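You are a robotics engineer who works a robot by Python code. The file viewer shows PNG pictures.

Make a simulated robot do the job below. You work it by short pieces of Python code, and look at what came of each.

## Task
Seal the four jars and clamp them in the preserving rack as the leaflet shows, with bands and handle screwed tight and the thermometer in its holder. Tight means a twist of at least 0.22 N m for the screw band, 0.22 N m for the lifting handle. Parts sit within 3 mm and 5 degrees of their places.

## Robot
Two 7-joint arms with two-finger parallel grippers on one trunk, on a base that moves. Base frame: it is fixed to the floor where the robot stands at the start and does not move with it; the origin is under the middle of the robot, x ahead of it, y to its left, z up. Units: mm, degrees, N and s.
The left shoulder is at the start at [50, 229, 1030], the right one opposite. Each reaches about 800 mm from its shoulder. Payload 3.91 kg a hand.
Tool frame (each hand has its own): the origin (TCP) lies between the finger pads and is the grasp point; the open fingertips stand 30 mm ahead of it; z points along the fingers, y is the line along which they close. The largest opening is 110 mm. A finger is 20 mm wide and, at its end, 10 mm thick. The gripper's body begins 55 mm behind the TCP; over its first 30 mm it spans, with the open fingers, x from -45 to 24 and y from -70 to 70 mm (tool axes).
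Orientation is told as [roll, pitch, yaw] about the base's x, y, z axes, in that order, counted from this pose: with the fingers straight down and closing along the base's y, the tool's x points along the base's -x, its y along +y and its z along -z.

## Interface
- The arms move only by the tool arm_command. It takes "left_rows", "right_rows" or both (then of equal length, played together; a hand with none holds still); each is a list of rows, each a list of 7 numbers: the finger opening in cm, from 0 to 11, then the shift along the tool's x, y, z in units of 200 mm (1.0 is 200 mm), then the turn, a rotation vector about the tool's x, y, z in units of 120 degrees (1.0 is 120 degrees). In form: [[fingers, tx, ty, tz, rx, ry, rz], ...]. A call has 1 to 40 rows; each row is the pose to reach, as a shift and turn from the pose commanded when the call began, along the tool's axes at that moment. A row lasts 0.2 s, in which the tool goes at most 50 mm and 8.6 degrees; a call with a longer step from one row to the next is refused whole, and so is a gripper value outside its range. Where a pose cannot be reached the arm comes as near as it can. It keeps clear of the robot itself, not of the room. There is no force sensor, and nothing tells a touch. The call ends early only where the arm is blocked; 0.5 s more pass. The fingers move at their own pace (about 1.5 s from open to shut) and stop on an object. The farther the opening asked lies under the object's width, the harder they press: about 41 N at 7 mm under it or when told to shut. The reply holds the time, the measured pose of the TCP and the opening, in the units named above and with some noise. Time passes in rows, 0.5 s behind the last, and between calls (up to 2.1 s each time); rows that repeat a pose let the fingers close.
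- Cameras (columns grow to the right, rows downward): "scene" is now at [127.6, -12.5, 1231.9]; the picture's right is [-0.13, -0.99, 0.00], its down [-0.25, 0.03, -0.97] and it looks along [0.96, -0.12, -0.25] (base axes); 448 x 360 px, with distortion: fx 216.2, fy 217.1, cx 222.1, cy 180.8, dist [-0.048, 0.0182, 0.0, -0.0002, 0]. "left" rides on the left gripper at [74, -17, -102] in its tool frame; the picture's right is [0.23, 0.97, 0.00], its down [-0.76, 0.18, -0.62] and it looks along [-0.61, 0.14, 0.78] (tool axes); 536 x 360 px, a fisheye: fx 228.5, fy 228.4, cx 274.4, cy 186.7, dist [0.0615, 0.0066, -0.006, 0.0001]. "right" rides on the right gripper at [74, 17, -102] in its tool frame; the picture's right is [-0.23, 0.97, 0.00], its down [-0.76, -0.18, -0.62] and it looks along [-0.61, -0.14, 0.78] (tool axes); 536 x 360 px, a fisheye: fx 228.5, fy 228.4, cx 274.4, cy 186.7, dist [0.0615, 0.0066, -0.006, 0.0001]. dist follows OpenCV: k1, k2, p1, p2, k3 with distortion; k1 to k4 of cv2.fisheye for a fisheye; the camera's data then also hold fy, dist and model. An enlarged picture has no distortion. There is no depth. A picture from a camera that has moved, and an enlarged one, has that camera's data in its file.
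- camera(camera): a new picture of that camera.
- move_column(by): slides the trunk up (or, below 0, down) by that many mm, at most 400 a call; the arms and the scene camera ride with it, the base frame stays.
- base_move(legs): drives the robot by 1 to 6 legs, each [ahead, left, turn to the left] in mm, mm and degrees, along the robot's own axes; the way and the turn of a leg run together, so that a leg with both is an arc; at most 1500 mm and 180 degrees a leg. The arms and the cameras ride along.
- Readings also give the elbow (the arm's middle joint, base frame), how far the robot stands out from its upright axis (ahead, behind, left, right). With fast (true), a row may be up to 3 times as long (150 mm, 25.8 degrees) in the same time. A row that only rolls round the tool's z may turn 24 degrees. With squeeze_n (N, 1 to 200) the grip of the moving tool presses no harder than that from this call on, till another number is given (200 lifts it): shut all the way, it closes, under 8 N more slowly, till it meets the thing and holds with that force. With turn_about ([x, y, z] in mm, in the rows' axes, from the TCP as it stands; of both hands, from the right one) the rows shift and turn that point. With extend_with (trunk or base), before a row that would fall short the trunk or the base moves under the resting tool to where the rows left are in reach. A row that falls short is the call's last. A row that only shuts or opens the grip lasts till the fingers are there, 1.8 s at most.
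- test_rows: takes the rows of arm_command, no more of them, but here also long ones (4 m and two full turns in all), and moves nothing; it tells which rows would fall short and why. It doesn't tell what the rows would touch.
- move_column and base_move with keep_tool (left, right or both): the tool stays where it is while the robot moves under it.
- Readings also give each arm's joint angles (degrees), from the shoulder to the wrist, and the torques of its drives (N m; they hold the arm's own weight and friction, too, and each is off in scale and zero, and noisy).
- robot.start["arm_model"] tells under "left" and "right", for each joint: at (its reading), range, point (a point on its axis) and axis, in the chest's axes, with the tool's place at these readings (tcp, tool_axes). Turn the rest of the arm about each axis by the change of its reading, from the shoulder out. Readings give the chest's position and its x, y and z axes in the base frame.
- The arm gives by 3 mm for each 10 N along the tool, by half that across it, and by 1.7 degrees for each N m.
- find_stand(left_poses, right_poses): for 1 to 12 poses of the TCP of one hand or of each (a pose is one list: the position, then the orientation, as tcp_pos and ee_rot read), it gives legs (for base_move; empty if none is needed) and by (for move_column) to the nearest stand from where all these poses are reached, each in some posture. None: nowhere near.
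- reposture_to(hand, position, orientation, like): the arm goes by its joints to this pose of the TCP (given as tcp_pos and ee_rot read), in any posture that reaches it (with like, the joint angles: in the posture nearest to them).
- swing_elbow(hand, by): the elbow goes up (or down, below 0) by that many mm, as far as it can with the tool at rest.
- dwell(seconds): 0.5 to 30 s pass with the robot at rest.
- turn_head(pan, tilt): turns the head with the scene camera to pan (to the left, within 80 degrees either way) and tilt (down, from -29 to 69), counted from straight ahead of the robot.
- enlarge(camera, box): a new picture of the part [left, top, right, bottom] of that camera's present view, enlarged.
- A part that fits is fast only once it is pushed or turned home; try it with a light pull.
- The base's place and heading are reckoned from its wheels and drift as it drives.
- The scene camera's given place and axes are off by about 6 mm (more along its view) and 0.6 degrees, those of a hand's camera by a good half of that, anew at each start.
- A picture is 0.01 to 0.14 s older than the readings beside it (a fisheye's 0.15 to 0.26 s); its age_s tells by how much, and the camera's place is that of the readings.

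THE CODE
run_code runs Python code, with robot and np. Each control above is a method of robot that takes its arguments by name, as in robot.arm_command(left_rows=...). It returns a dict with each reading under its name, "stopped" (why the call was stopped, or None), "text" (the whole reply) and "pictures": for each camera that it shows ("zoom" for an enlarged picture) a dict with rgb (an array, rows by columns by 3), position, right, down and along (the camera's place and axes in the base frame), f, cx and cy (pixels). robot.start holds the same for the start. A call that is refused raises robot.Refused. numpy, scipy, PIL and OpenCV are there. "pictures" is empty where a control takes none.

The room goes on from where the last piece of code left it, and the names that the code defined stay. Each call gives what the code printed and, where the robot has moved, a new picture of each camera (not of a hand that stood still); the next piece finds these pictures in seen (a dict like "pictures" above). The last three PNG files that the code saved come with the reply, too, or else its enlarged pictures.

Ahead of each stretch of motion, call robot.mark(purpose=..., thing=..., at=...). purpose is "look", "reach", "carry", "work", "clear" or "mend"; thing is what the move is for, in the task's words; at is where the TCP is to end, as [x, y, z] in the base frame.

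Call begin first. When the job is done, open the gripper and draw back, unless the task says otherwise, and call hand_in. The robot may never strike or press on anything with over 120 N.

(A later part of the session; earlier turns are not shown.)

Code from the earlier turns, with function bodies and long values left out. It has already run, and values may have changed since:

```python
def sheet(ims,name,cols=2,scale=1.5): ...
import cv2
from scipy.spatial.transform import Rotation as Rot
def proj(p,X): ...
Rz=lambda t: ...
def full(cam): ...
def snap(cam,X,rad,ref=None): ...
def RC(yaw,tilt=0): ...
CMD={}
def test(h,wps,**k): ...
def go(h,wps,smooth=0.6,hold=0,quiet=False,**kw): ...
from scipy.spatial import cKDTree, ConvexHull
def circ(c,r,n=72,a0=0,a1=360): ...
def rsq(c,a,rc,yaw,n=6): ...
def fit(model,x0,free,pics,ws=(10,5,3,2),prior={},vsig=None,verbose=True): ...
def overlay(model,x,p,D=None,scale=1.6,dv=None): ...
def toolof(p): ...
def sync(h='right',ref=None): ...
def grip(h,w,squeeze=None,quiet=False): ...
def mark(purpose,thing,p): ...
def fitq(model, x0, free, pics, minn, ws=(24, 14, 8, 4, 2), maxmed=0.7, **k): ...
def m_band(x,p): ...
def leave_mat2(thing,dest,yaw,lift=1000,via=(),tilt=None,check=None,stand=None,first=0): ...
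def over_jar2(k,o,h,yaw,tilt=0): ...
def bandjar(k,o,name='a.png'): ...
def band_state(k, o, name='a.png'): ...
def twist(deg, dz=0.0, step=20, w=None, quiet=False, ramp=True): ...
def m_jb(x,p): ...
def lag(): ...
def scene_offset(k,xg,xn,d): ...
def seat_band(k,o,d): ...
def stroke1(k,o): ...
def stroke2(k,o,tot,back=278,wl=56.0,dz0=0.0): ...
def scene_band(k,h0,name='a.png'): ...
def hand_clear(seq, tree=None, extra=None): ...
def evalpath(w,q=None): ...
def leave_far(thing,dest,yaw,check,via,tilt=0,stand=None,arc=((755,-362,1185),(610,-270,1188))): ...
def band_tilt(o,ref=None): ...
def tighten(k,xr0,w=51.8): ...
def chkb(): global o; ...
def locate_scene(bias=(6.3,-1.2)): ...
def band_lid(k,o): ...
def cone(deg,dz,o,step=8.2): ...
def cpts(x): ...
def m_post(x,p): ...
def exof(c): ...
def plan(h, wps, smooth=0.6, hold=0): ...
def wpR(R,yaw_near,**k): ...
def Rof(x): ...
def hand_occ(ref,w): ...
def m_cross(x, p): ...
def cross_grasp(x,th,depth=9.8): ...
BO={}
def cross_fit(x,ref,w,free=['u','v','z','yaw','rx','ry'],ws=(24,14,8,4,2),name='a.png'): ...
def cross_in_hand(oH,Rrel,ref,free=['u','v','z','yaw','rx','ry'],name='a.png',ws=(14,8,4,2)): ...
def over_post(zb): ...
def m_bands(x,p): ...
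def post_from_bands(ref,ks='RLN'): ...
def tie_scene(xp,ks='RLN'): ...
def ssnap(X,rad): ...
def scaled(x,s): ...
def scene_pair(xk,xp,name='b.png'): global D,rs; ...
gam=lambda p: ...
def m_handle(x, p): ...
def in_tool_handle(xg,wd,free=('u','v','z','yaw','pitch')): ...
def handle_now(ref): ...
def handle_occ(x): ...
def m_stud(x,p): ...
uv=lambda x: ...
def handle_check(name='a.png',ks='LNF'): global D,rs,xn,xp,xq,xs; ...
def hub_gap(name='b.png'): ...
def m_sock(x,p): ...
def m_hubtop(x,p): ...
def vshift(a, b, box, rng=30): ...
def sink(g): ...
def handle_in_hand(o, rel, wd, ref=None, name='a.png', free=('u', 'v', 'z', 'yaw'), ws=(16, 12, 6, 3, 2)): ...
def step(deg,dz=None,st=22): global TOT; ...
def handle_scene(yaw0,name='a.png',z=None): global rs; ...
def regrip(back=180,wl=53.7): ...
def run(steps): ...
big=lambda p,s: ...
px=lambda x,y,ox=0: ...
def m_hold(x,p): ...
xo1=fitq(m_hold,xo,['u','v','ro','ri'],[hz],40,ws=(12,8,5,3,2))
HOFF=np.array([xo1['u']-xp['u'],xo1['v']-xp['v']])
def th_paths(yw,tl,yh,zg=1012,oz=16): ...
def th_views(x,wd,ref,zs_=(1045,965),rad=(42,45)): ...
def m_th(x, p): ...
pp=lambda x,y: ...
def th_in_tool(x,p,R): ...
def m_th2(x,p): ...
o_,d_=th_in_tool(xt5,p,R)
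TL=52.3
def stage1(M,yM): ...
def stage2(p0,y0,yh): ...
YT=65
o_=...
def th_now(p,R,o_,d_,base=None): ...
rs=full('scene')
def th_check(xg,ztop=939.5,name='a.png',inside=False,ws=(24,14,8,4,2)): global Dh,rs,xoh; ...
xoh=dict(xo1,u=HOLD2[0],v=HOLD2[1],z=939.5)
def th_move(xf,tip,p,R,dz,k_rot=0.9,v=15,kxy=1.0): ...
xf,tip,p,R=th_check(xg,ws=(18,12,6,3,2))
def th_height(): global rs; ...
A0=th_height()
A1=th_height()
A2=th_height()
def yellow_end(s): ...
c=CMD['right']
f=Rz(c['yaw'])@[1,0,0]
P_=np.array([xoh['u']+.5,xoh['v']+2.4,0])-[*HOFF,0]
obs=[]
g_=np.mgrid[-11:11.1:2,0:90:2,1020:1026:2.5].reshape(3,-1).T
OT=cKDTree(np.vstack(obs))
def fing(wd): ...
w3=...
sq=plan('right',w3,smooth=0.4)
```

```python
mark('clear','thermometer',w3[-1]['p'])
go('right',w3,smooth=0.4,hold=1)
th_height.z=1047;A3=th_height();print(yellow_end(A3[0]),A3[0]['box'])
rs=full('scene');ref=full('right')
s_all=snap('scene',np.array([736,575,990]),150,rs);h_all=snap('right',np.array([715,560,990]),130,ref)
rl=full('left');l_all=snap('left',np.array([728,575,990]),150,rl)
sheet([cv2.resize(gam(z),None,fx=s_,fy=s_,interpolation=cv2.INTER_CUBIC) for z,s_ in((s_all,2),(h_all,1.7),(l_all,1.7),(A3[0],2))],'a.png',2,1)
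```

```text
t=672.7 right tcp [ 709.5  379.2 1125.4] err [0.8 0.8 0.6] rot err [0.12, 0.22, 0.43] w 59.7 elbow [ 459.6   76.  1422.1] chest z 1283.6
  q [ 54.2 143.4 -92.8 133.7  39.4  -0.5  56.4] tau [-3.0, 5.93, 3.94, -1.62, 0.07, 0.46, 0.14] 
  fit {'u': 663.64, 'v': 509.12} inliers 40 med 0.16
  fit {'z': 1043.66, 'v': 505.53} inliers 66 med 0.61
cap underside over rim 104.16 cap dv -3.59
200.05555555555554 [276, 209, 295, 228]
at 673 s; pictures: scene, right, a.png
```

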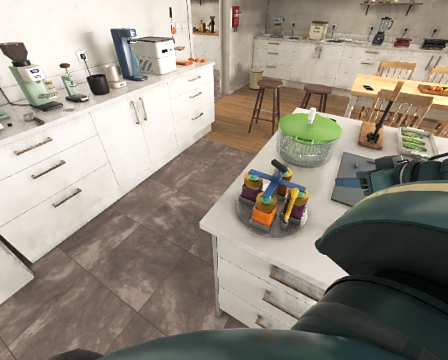

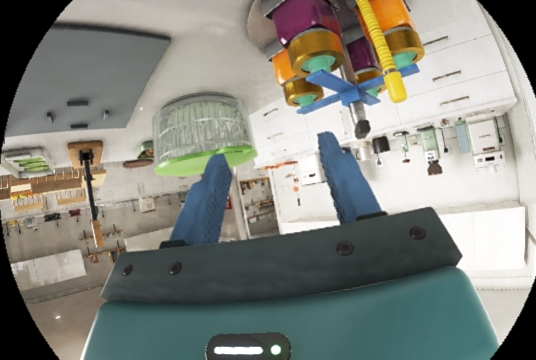

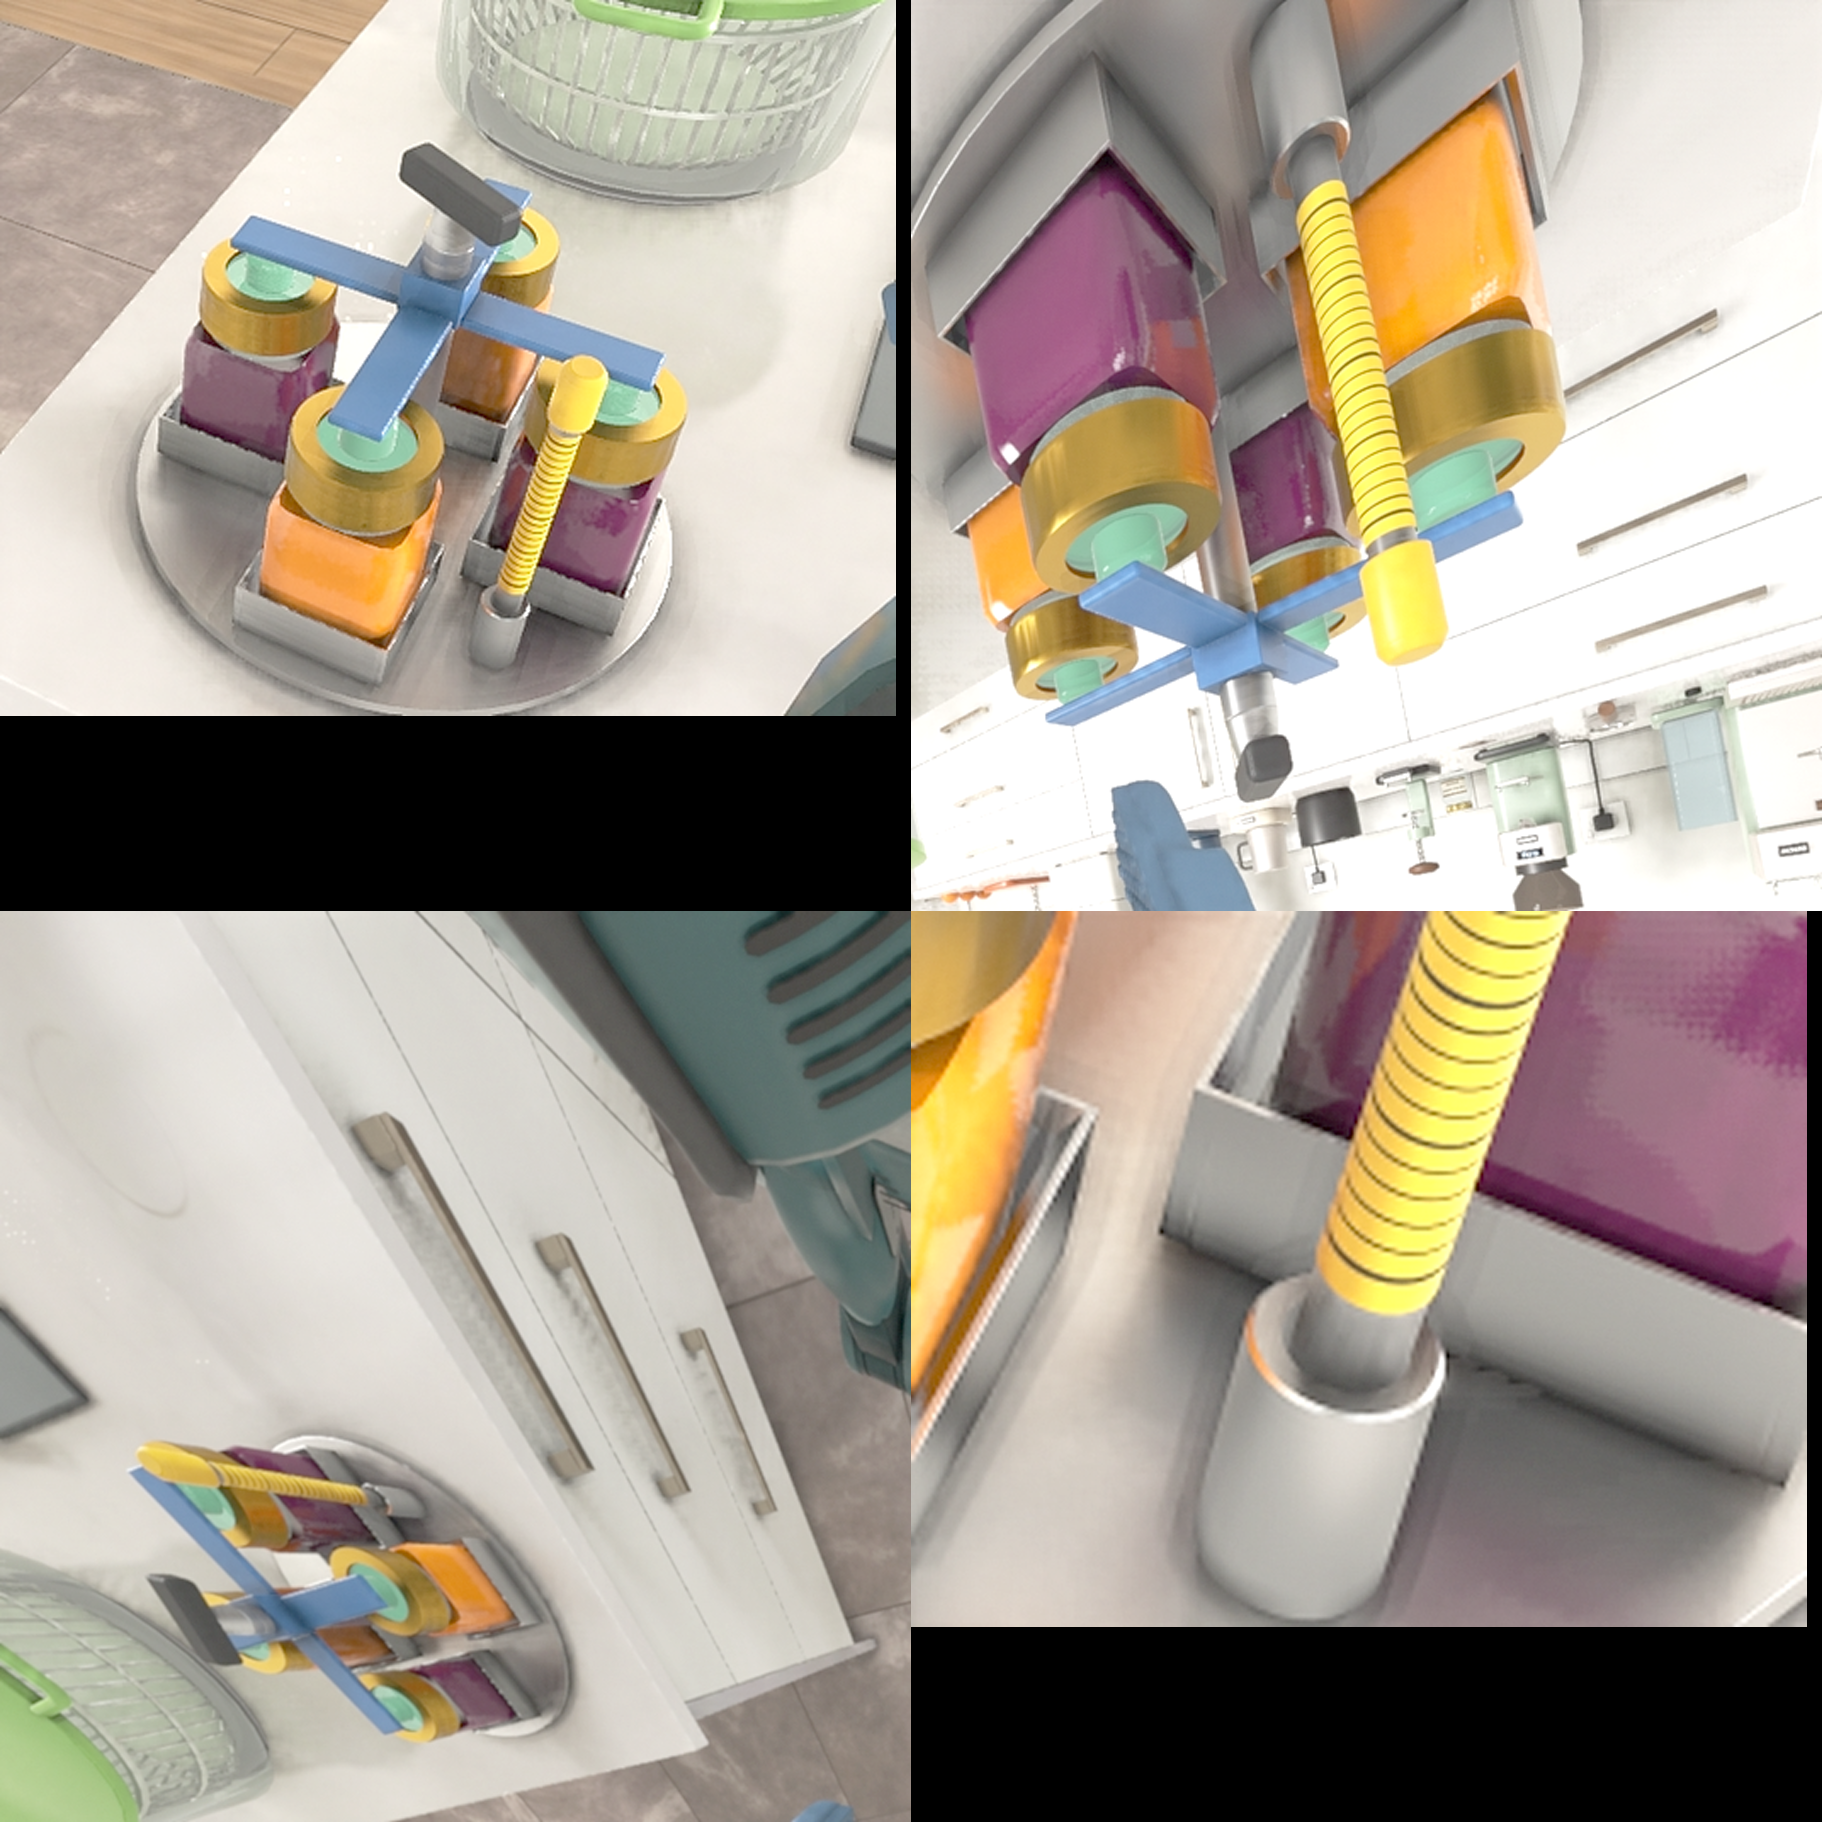

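```python
ref=full('right');rs=full('scene');Ds=np.array([7.5,0,-3])
Hh=[snap('right',[663.5,509,950],24,ref),snap('right',[661,507,1000],42,ref),snap('right',[660,506,1052],30,ref)]
Ss=[snap('scene',np.array([663.5,509,950])+Ds,26,rs),snap('scene',np.array([661,507,1000])+Ds,36,rs),snap('scene',np.array([660,506,1056])+Ds,28,rs)]
for s_ in Ss: s_['position']=s_['position']-Ds
occ=[np.vstack([circ([663.3,509,zz],6.5) for zz in(940,1000)])]
Ss[0]['occs']=Hh[0]['occs']=occ
hS=fitq(m_hold,dict(xoh,u=663.7,v=509.2),['u','v'],[Ss[0]],20,ws=(14,10,6,3,2),maxmed=1.5)
hH=fitq(m_hold,hS,['u','v'],[Hh[0]],20,ws=(30,18,10,4,2),maxmed=1.5)
sh=np.array([hH['u']-hS['u'],hH['v']-hS['v'],0])
for s_ in Hh: s_['position']=s_['position']-sh
for s_ in Hh+Ss: s_['occs']=[];s_['len']=104
xg=dict(xf,u=660,v=506,z=1047,rx=1.4,ry=-1.6,ly=94.5)
x=fitq(m_th,xg,['u','v','z','rx','ry'],Hh+Ss,100,ws=(24,14,8,4,2),maxmed=1.5)
x=fit(m_th,x,['u','v','z','rx','ry','rs','rg','ly'],Hh+Ss,ws=(5,3,2),prior=dict(rs=(5.8,.15),rg=(5.45,.15),ly=(94.5,1)))
Rt=Rot.from_rotvec(np.radians([x['rx'],x['ry'],0])).as_matrix();O=np.array([x['u'],x['v'],x['z']])
for nm,l in (('cap top',-25),('middle',57),('yellow end',x['ly']),('rim',x['z']-939.5),('tip',138.5)): print(nm,np.round(O-Rt[:,2]*l-[hS['u'],hS['v'],939.5],2).tolist())
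print('lean',np.hypot(x['rx'],x['ry']))
both=lambda x_,p_:m_th(x_,p_)+m_hold(hS,dict(p_,occs=[]))
sheet([overlay(both,x,z_,scale=sc) for z_,sc in zip(Hh+Ss,(1.2,1.2,1.2,1.4,1.4,1.4))],'a.png',3,1);xfin=x
```

```text
fit {'u': 663.64, 'v': 509.13} inliers 39 med 0.18
  fit {'u': 663.93, 'v': 510.37} inliers 23 med 0.31
  fit {'u': 659.71, 'v': 504.85, 'z': 1047.92, 'rx': 1.94, 'ry': -1.45} inliers 824 med 0.58
u=659.83(0.03) v=504.92(0.04) z=1047.31(0.08) rx=1.89(0.04) ry=-1.39(0.02) rs=5.83(0.01) rg=5.50(0.03) ly=93.76(0.10) | n=1119 med=0.23px
cap top [-4.41, -5.03, 132.79]
middle [-2.42, -2.32, 50.86]
yellow end [-1.53, -1.1, 14.13]
rim [-1.19, -0.64, 0.09]
tip [-0.44, 0.38, -30.57]
lean 2.34993270341346
at 673 s; pictures: a.png
```

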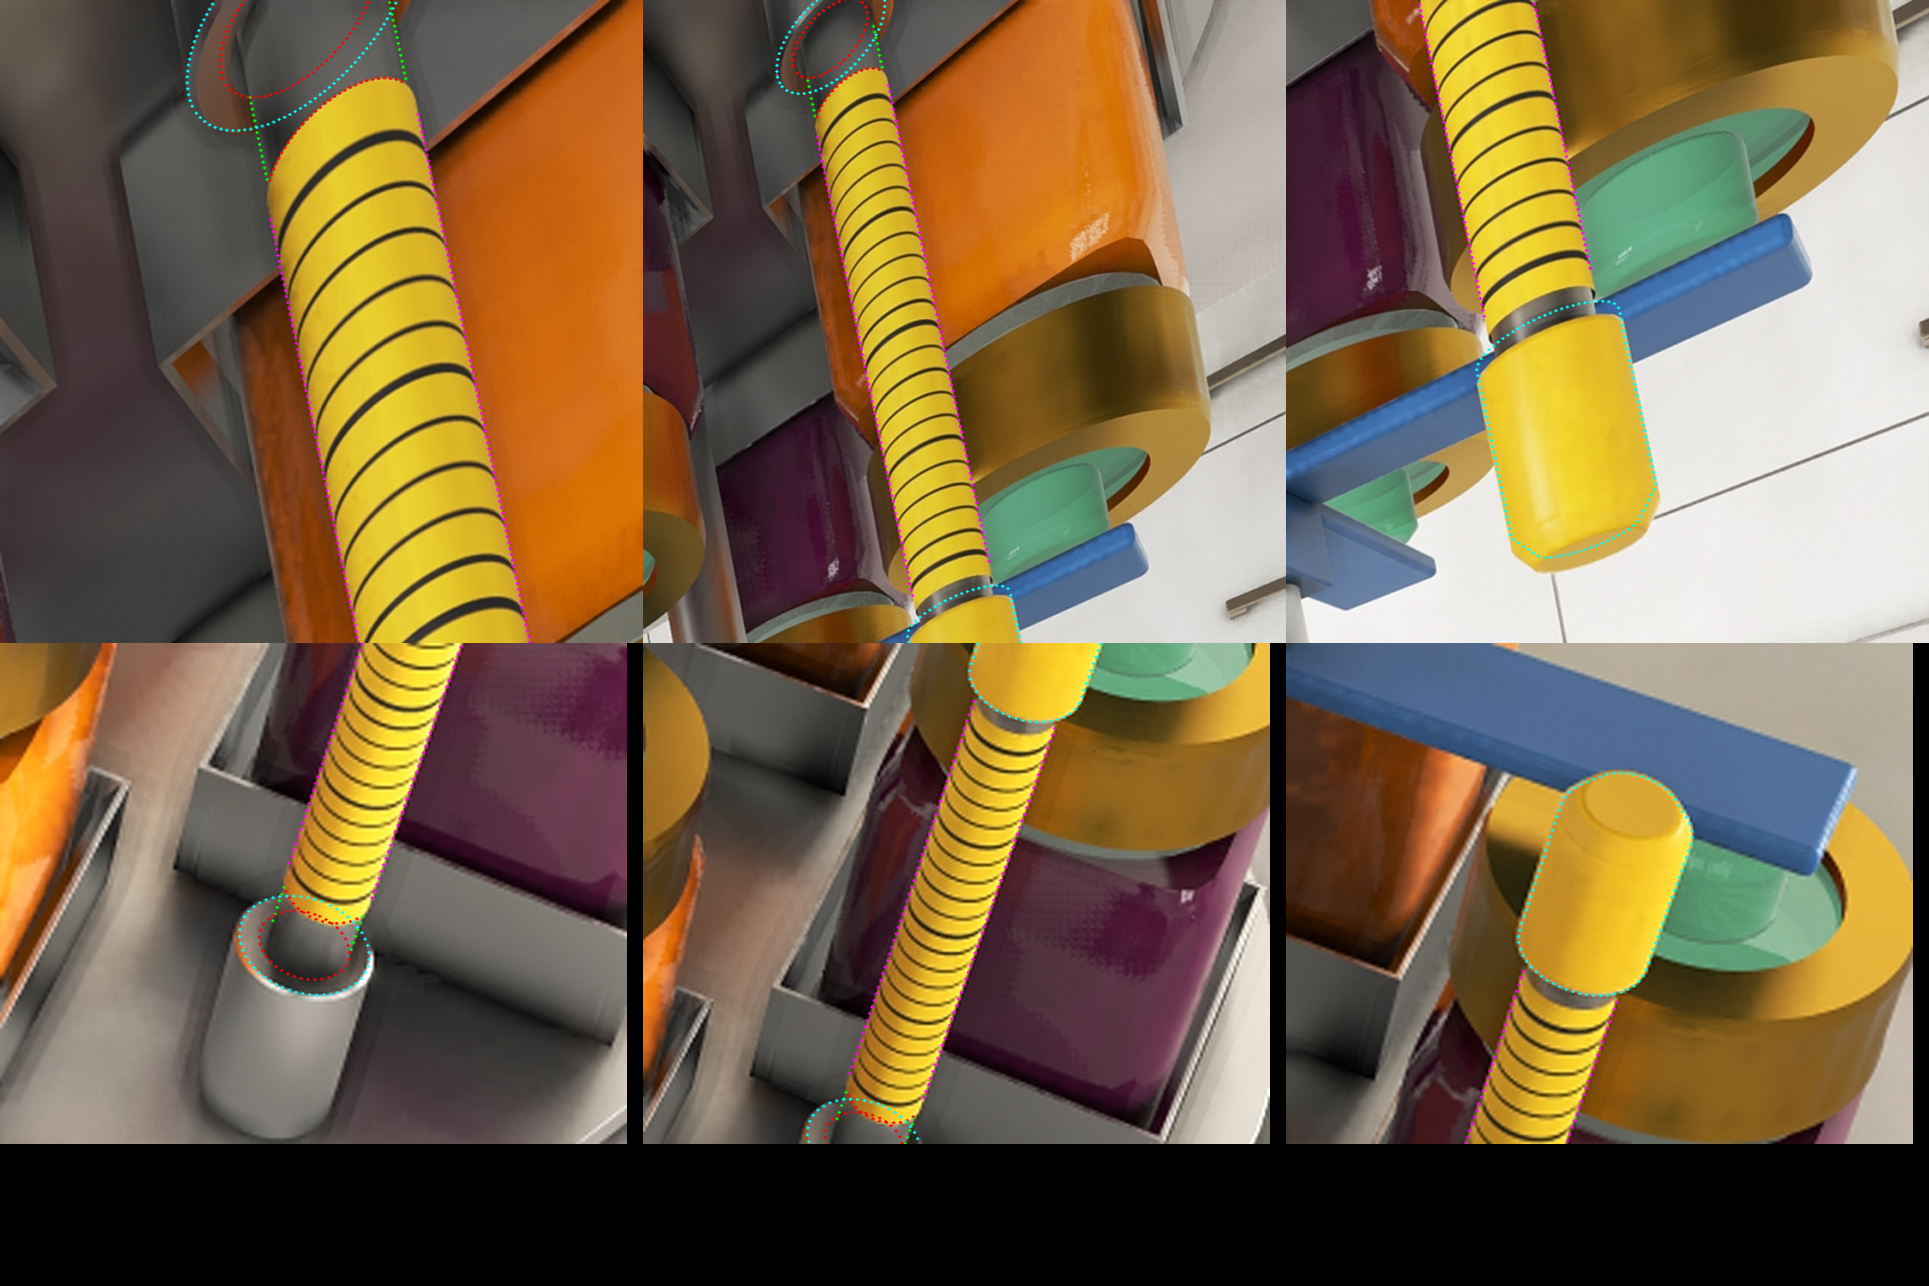

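```python
x=xfin;Rl=Rot.from_rotvec(np.radians([x['rx'],x['ry'],0])).as_matrix()
rim=np.array([hS['u']-0.45,hS['v']-0.5,939.5]);tip_pt=rim-Rl[:,2]*(141-(x['z']-939.5))
otip2=np.array([83.5,0,79.0]);Rg=Rl@RC(YT,TL);Gm=tip_pt-Rg@otip2;f=Rz(YT)@[1,0,0];print(Gm,tip_pt)
ref=sync()
w4=[dict(p=Gm-f*48+[0,0,30],yaw=YT,w=26,v=150),wpR(Rg,YT,p=Gm,v=55,keep=True)]
sq=plan('right',w4)
for s_ in sq:
    X=s_['p']+fing(s_['w'])@s_['R'].T;X=X[X[:,2]<1078];ax_=rim+np.outer((X[:,2]-939.5),Rl[:,2]);th_d=np.linalg.norm((X-ax_)[:,:2],axis=1).min() if len(X) else 99
    print(np.round(s_['p']-Gm).tolist(),s_['w'],'rack',round(OT.query(s_['p']+fing(s_['w'])@s_['R'].T)[0].min(),1),'thermo',round(th_d,1))
print(evalpath(w4),test('right',w4))
```

```text
[ 656.4  495.6 1020.2] [664.  509.7 906.3]
actual-cmd [1.13, 1.35, 1.1] [0.32, 0.21, 0.25]
[51.0, -113.0, 103.0] 26 rack 108.3 thermo 99
[43.0, -106.0, 95.0] 26 rack 99.6 thermo 99
[30.0, -93.0, 82.0] 26 rack 88.1 thermo 76.6
[13.0, -76.0, 64.0] 26 rack 73.7 thermo 48.3
[-2.0, -61.0, 48.0] 26 rack 58.7 thermo 35.7
[-12.0, -47.0, 35.0] 26 rack 49.9 thermo 29.1
[-15.0, -36.0, 26.0] 26 rack 41.8 thermo 24.0
[-13.0, -28.0, 19.0] 26 rack 33.6 thermo 18.0
[-9.0, -20.0, 14.0] 26 rack 25.7 thermo 13.5
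[-5.0, -11.0, 8.0] 26 rack 18.6 thermo 13.0
[-2.0, -5.0, 4.0] 26 rack 14.7 thermo 13.0
[-1.0, -1.0, 1.0] 26 rack 13.3 thermo 13.0
[0.0, 0.0, 0.0] 26 rack 12.8 thermo 13.0
{'rows': 13, 'arm': [77, 324], 'hand': 72, 'err': 0.0, 'j4': 139, 'j7': 50} (13, 'every row is in reach')
at 673 s; pictures: scene
```

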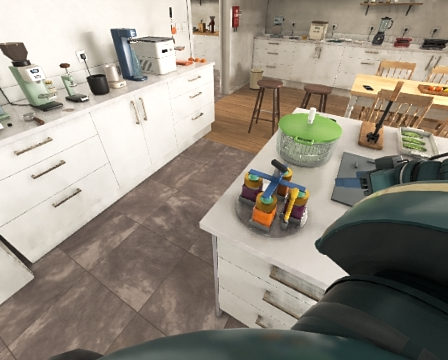

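```python
mark('mend','thermometer',Gm)
go('right',w4,hold=1)
ref=sync()
xoh=dict(xoh,u=663.5,v=508.5);Dh=np.array([7.6,0.6,-3.])
xf,tip,p,R=th_check(dict(xfin,lt=141),ws=(24,14,8,4,2))
o_,d_=th_in_tool(xf,p,R);print('crosses tool axis at',o_-d_*o_[0]/d_[0],'dir',np.round(d_,4).tolist())
```

```text
t=675.8 right tcp [ 656.7  494.  1017.4] err [ 0.3 -1.6 -2.8] rot err [-0.05, -0.36, 0.1] w 25.7 elbow [ 536.5   82.3 1251.5] chest z 1283.6
  q [  97.5  123.4 -131.6  132.8   15.7  -20.7   53.4] tau [-1.48, -1.36, 4.56, 1.81, -0.04, 0.42, 0.17] 
actual-cmd [1.22, -0.73, -1.83] [-0.07, -0.24, 0.01]
  fit {'u': 664.88, 'v': 512.42} inliers 13 med 0.76
Traceback (most recent call last):
  File "code259", line 5, in <module>
    xf,tip,p,R=th_check(dict(xfin,lt=141),ws=(24,14,8,4,2))
               ~~~~~~~~^^^^^^^^^^^^^^^^^^^^^^^^^^^^^^^^^^^^
  File "code249", line 7, in th_check
    xoh=fitq(m_hold,dict(xoh,z=ztop),['u','v'],[hz],30,ws=ws,maxmed=1.5)
  File "code76", line 14, in fitq
    if n<minn or md>maxmed: fitq.bad=(x,pics);raise RuntimeError('poor fit')
                                              ^^^^^^^^^^^^^^^^^^^^^^^^^^^^^^
RuntimeError: poor fit
at 676 s; pictures: scene, right, 1617_zoom.png, 1618_zoom.png
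```

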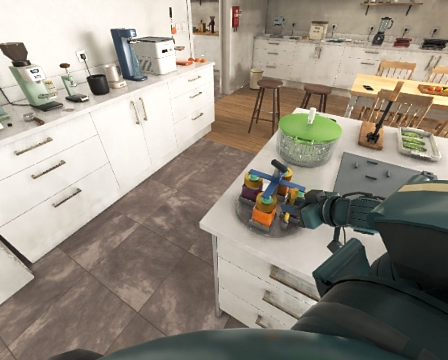

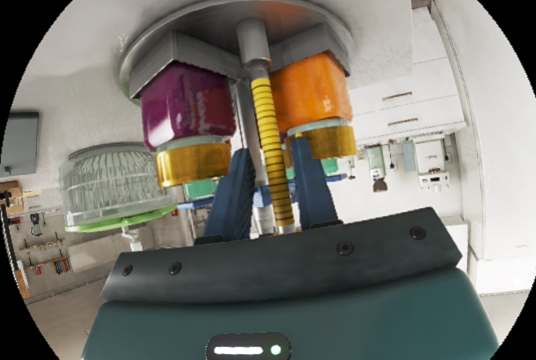

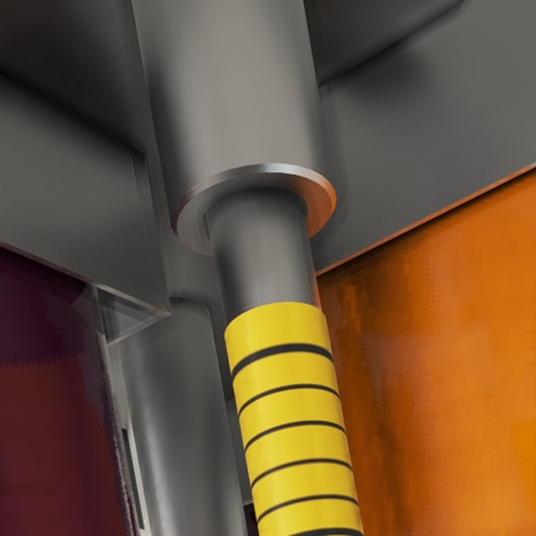

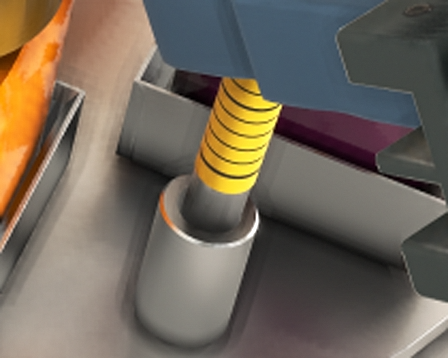

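```python
def th_check2(xg,wd,name='a.png',ws=(24,14,8,4,2)):
    # both cameras are tied to the holder's mouth, put at HM
    ref=full('right');p,R=toolof(ref);rs=full('scene');HM=np.array([663.6,509.1,939.5]);Ds=np.array([7.5,0,-3.])
    cen=lambda zz:np.array([xg['u'],xg['v'],0])*(zz-925)/122+HM*[1,1,0]*(1047-zz)/122+[0,0,zz]
    Hv=[snap('right',HM+[0,0,8],24,ref),snap('right',cen(985),36,ref)]
    S_=[snap('scene',HM+[0,0,10]+Ds,26,rs),snap('scene',cen(1056)+Ds,28,rs)]
    for s_ in S_: s_['position']=s_['position']-Ds
    stem=lambda h:[np.vstack([circ([h['u'],h['v'],zz],6.3) for zz in(h['z']+3,1000)])]
    h0=dict(xo1,u=HM[0],v=HM[1],z=HM[2]);sh=[]
    for V_ in(Hv,S_):
        V_[0]['occs']=[];h=fitq(m_hold,h0,['u','v'],[V_[0]],15,ws=(36,22,12,6,3,2),maxmed=3)
        V_[0]['occs']=stem(h);h=fitq(m_hold,h,['u','v'],[V_[0]],20,ws=(8,6,4,3,2),maxmed=1.0)
        X=np.array([h['u'],h['v'],h['z']]);r_=X-V_[0]['position'];r_/=np.linalg.norm(r_);d=X-HM;d-=r_*(d@r_)
        for s_ in V_: s_['position']=s_['position']-d;s_['occs']=[];s_['len']=xg['z']-939.5-2
        sh.append(d)
    occ=[o_-sh[0] for o_ in hand_occ(ref,wd)];Hv[1]['occs']=occ;S_[1]['occs']=[occ[0 if occ[0].mean(0)[0]<occ[1].mean(0)[0] else 1]]
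    x=fitq(m_th,xg,['u','v','z','rx','ry'],S_+Hv,100,ws=ws,maxmed=1.5)
    x=fit(m_th,x,['u','v','z','rx','ry','rs','rg','ly'],S_+Hv,ws=(5,3,2),prior=dict(rs=(5.8,.1),rg=(5.45,.1),ly=(94,1)))
    Rt=Rot.from_rotvec(np.radians([x['rx'],x['ry'],0])).as_matrix();O=np.array([x['u'],x['v'],x['z']]);p=p-sh[0]
    for nm,l in (('middle',57),('yellow end',x['ly']),('rim',x['z']-939.5),('tip',138.5)): print(' ',nm,np.round(O-Rt[:,2]*l-HM,2).tolist(),end='')
    o_,d_=th_in_tool(x,p,R);print('\nlean',round(x['rx'],2),round(x['ry'],2),'crosses tool axis at',o_-d_*o_[0]/d_[0],'dir',np.round(d_,4).tolist(),'hand shift',sh[0])
    both=lambda x_,p_:m_th(x_,p_)+m_hold(h0,dict(p_,occs=[]))
    sheet([overlay(both,x,z_,scale=sc) for z_,sc in zip(Hv+S_,(1.4,1.4,1.7,1.7))],name,2,1)
    return x,p,R
xf,p,R=th_check2(dict(xfin,u=660.3,v=505.2),26)
```

```text
fit {'u': 664.91, 'v': 512.55} inliers 72 med 0.38
  fit {'u': 664.91, 'v': 512.55} inliers 72 med 0.39
  fit {'u': 663.58, 'v': 509.13} inliers 69 med 0.41
  fit {'u': 663.57, 'v': 509.16} inliers 56 med 0.29
  fit {'u': 660.96, 'v': 505.17, 'z': 1046.41, 'rx': 1.76, 'ry': -1.07} inliers 529 med 0.24
u=660.94(0.09) v=505.12(0.06) z=1046.65(0.14) rx=1.79(0.06) ry=-1.07(0.07) rs=5.81(0.02) rg=5.44(0.04) ly=94.02(0.15) | n=640 med=0.26px
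  middle [-1.6, -2.2, 50.19]  yellow end [-0.91, -1.05, 13.19]  rim [-0.66, -0.64, 0.07]  tip [-0.08, 0.34, -31.26]
lean 1.79 -1.07 crosses tool axis at [ 0.   1.9 15.9] dir [-0.794, -0.0087, -0.6078] hand shift [-0.2  1.   1.5]
at 676 s; pictures: a.png
```

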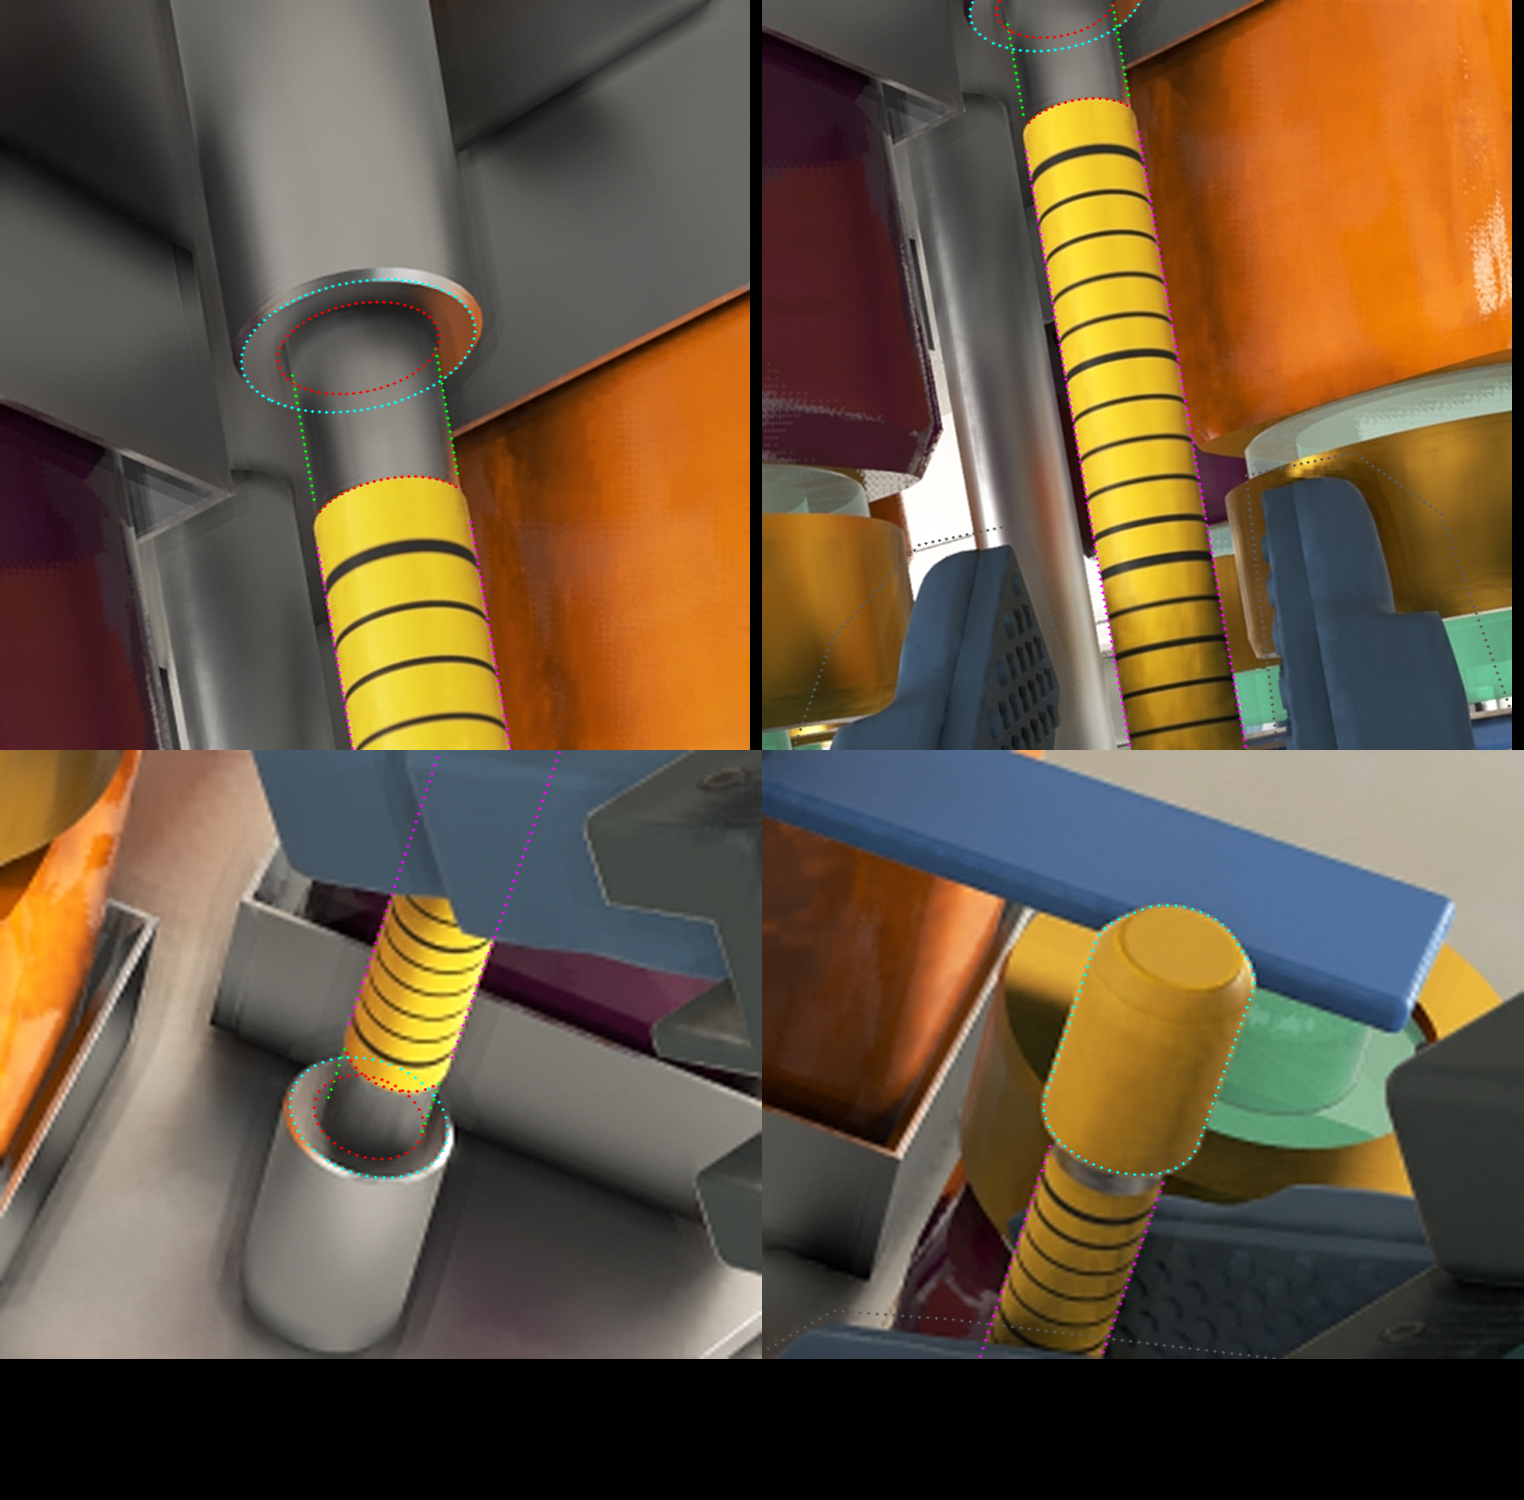

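```python
grip('right',7.0)
xf,p,R=th_check2(dict(xf,u=xf['u']+2,v=xf['v']-.8,ry=xf['ry']+.8),10)
```

```text
t=676.6 right tcp [ 656.4  494.2 1017.3] err [-1.2 -0.6 -1. ] rot err [-0.07, 0.18, 0.11] w 9.7 elbow [ 538.    85.2 1249.1] chest z 1283.6
  q [  97.2  123.4 -131.4  132.7   15.9  -20.3   53.5] tau [-1.51, 0.08, 4.46, 0.48, -0.27, 0.33, 0.01] 
  fit {'u': 664.91, 'v': 511.75} inliers 68 med 0.35
  fit {'u': 664.95, 'v': 511.72} inliers 70 med 0.32
  fit {'u': 663.59, 'v': 509.07} inliers 75 med 0.31
  fit {'u': 663.59, 'v': 509.08} inliers 59 med 0.25
  fit {'u': 662.07, 'v': 504.75, 'z': 1046.73, 'rx': 1.84, 'ry': -0.73} inliers 457 med 0.26
u=662.01(0.16) v=504.73(0.06) z=1046.82(0.19) rx=1.86(0.05) ry=-0.78(0.11) rs=5.81(0.02) rg=5.46(0.04) ly=94.12(0.20) | n=547 med=0.25px
  middle [-0.82, -2.52, 50.36]  yellow end [-0.32, -1.32, 13.26]  rim [-0.14, -0.89, 0.07]  tip [0.29, 0.12, -31.09]
lean 1.86 -0.78 crosses tool axis at [ 0.  -0.  15.7] dir [-0.7947, -0.0088, -0.607] hand shift [0.1 0.7 1.2]
at 677 s; pictures: scene, right, a.png
```

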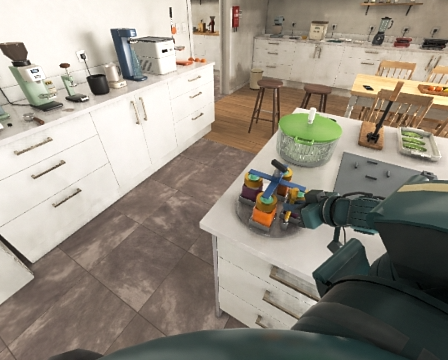

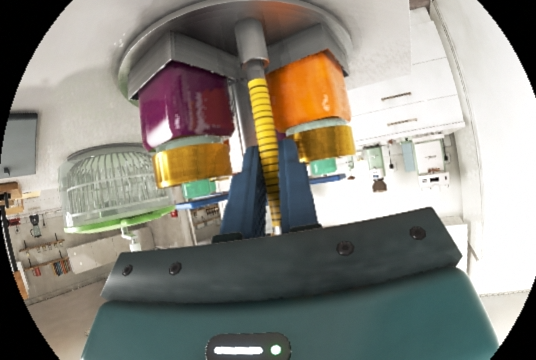

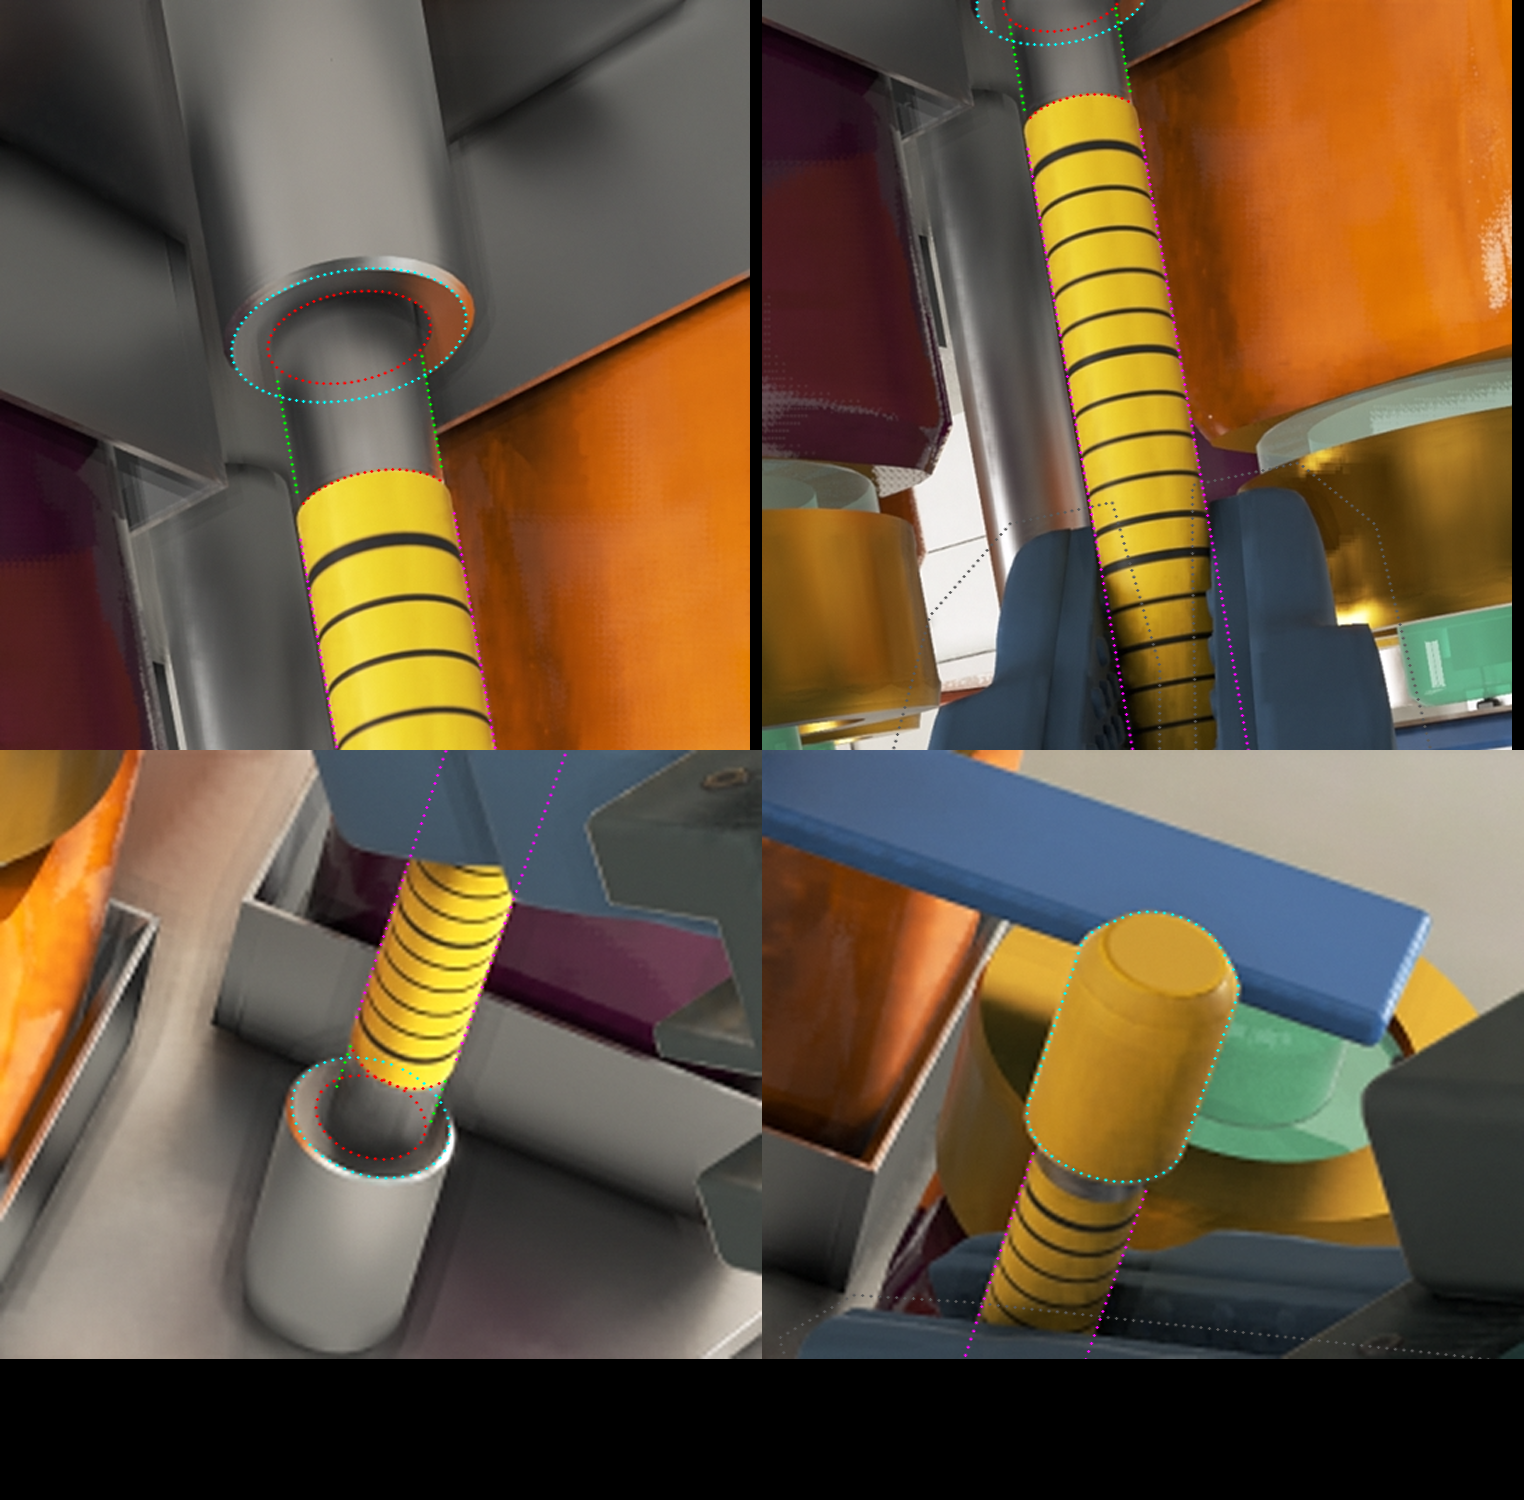

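```python
HM=np.array([663.6,509.1,939.5])
def th_straight(x,p,R,dz,k=1.0):
    c=CMD['right'];Rt=Rot.from_rotvec(np.radians([x['rx'],x['ry'],0])).as_matrix();tip=np.array([x['u'],x['v'],x['z']])-Rt[:,2]*138.5;o_t=R.T@(tip-p)
    Rn=Rot.from_rotvec(np.radians([-x['rx']*k,-x['ry']*k,0])).as_matrix()@c['R']
    new=c['p']+c['R']@o_t+[k*(HM[0]-tip[0]),k*(HM[1]-tip[1]),dz]
    go('right',[wpR(Rn,c['yaw'],p=new-Rn@o_t,v=8,keep=True)],hold=1)
th_straight(xf,p,R,1.5)
xf,p,R=th_check2(dict(xf,u=HM[0],v=HM[1],rx=0,ry=0,z=xf['z']+.7),10)
```

```text
t=678.2 right tcp [ 658.6  497.5 1018.2] err [-0.2 -0.7 -2.1] rot err [-0.33, 0.28, 0.13] w 9.7 elbow [ 548.2   89.8 1259.7] chest z 1283.6
  q [  93.9  120.6 -127.8  132.9   19.6  -22.4   53.2] tau [-1.1, -0.16, 4.14, 0.7, -0.39, 0.22, -0.02] 
  fit {'u': 665.02, 'v': 511.2} inliers 93 med 0.33
  fit {'u': 665.03, 'v': 511.18} inliers 85 med 0.34
  fit {'u': 663.65, 'v': 509.11} inliers 77 med 0.34
  fit {'u': 663.63, 'v': 509.13} inliers 62 med 0.27
  fit {'u': 664.38, 'v': 509.56, 'z': 1047.42, 'rx': -0.4, 'ry': 0.2} inliers 480 med 0.4
u=664.11(0.15) v=509.46(0.06) z=1047.81(0.18) rx=-0.32(0.05) ry=0.01(0.10) rs=5.85(0.02) rg=5.49(0.03) ly=94.52(0.19) | n=543 med=0.27px
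  middle [0.5, 0.05, 51.31]  yellow end [0.5, -0.16, 13.8]  rim [0.49, -0.24, 0.0]  tip [0.49, -0.4, -30.18]
lean -0.32 0.01 crosses tool axis at [ 0.  -0.2 16.9] dir [-0.7937, -0.0082, -0.6082] hand shift [0.4 0.5 1.1]
at 678 s; pictures: scene, right, a.png
```

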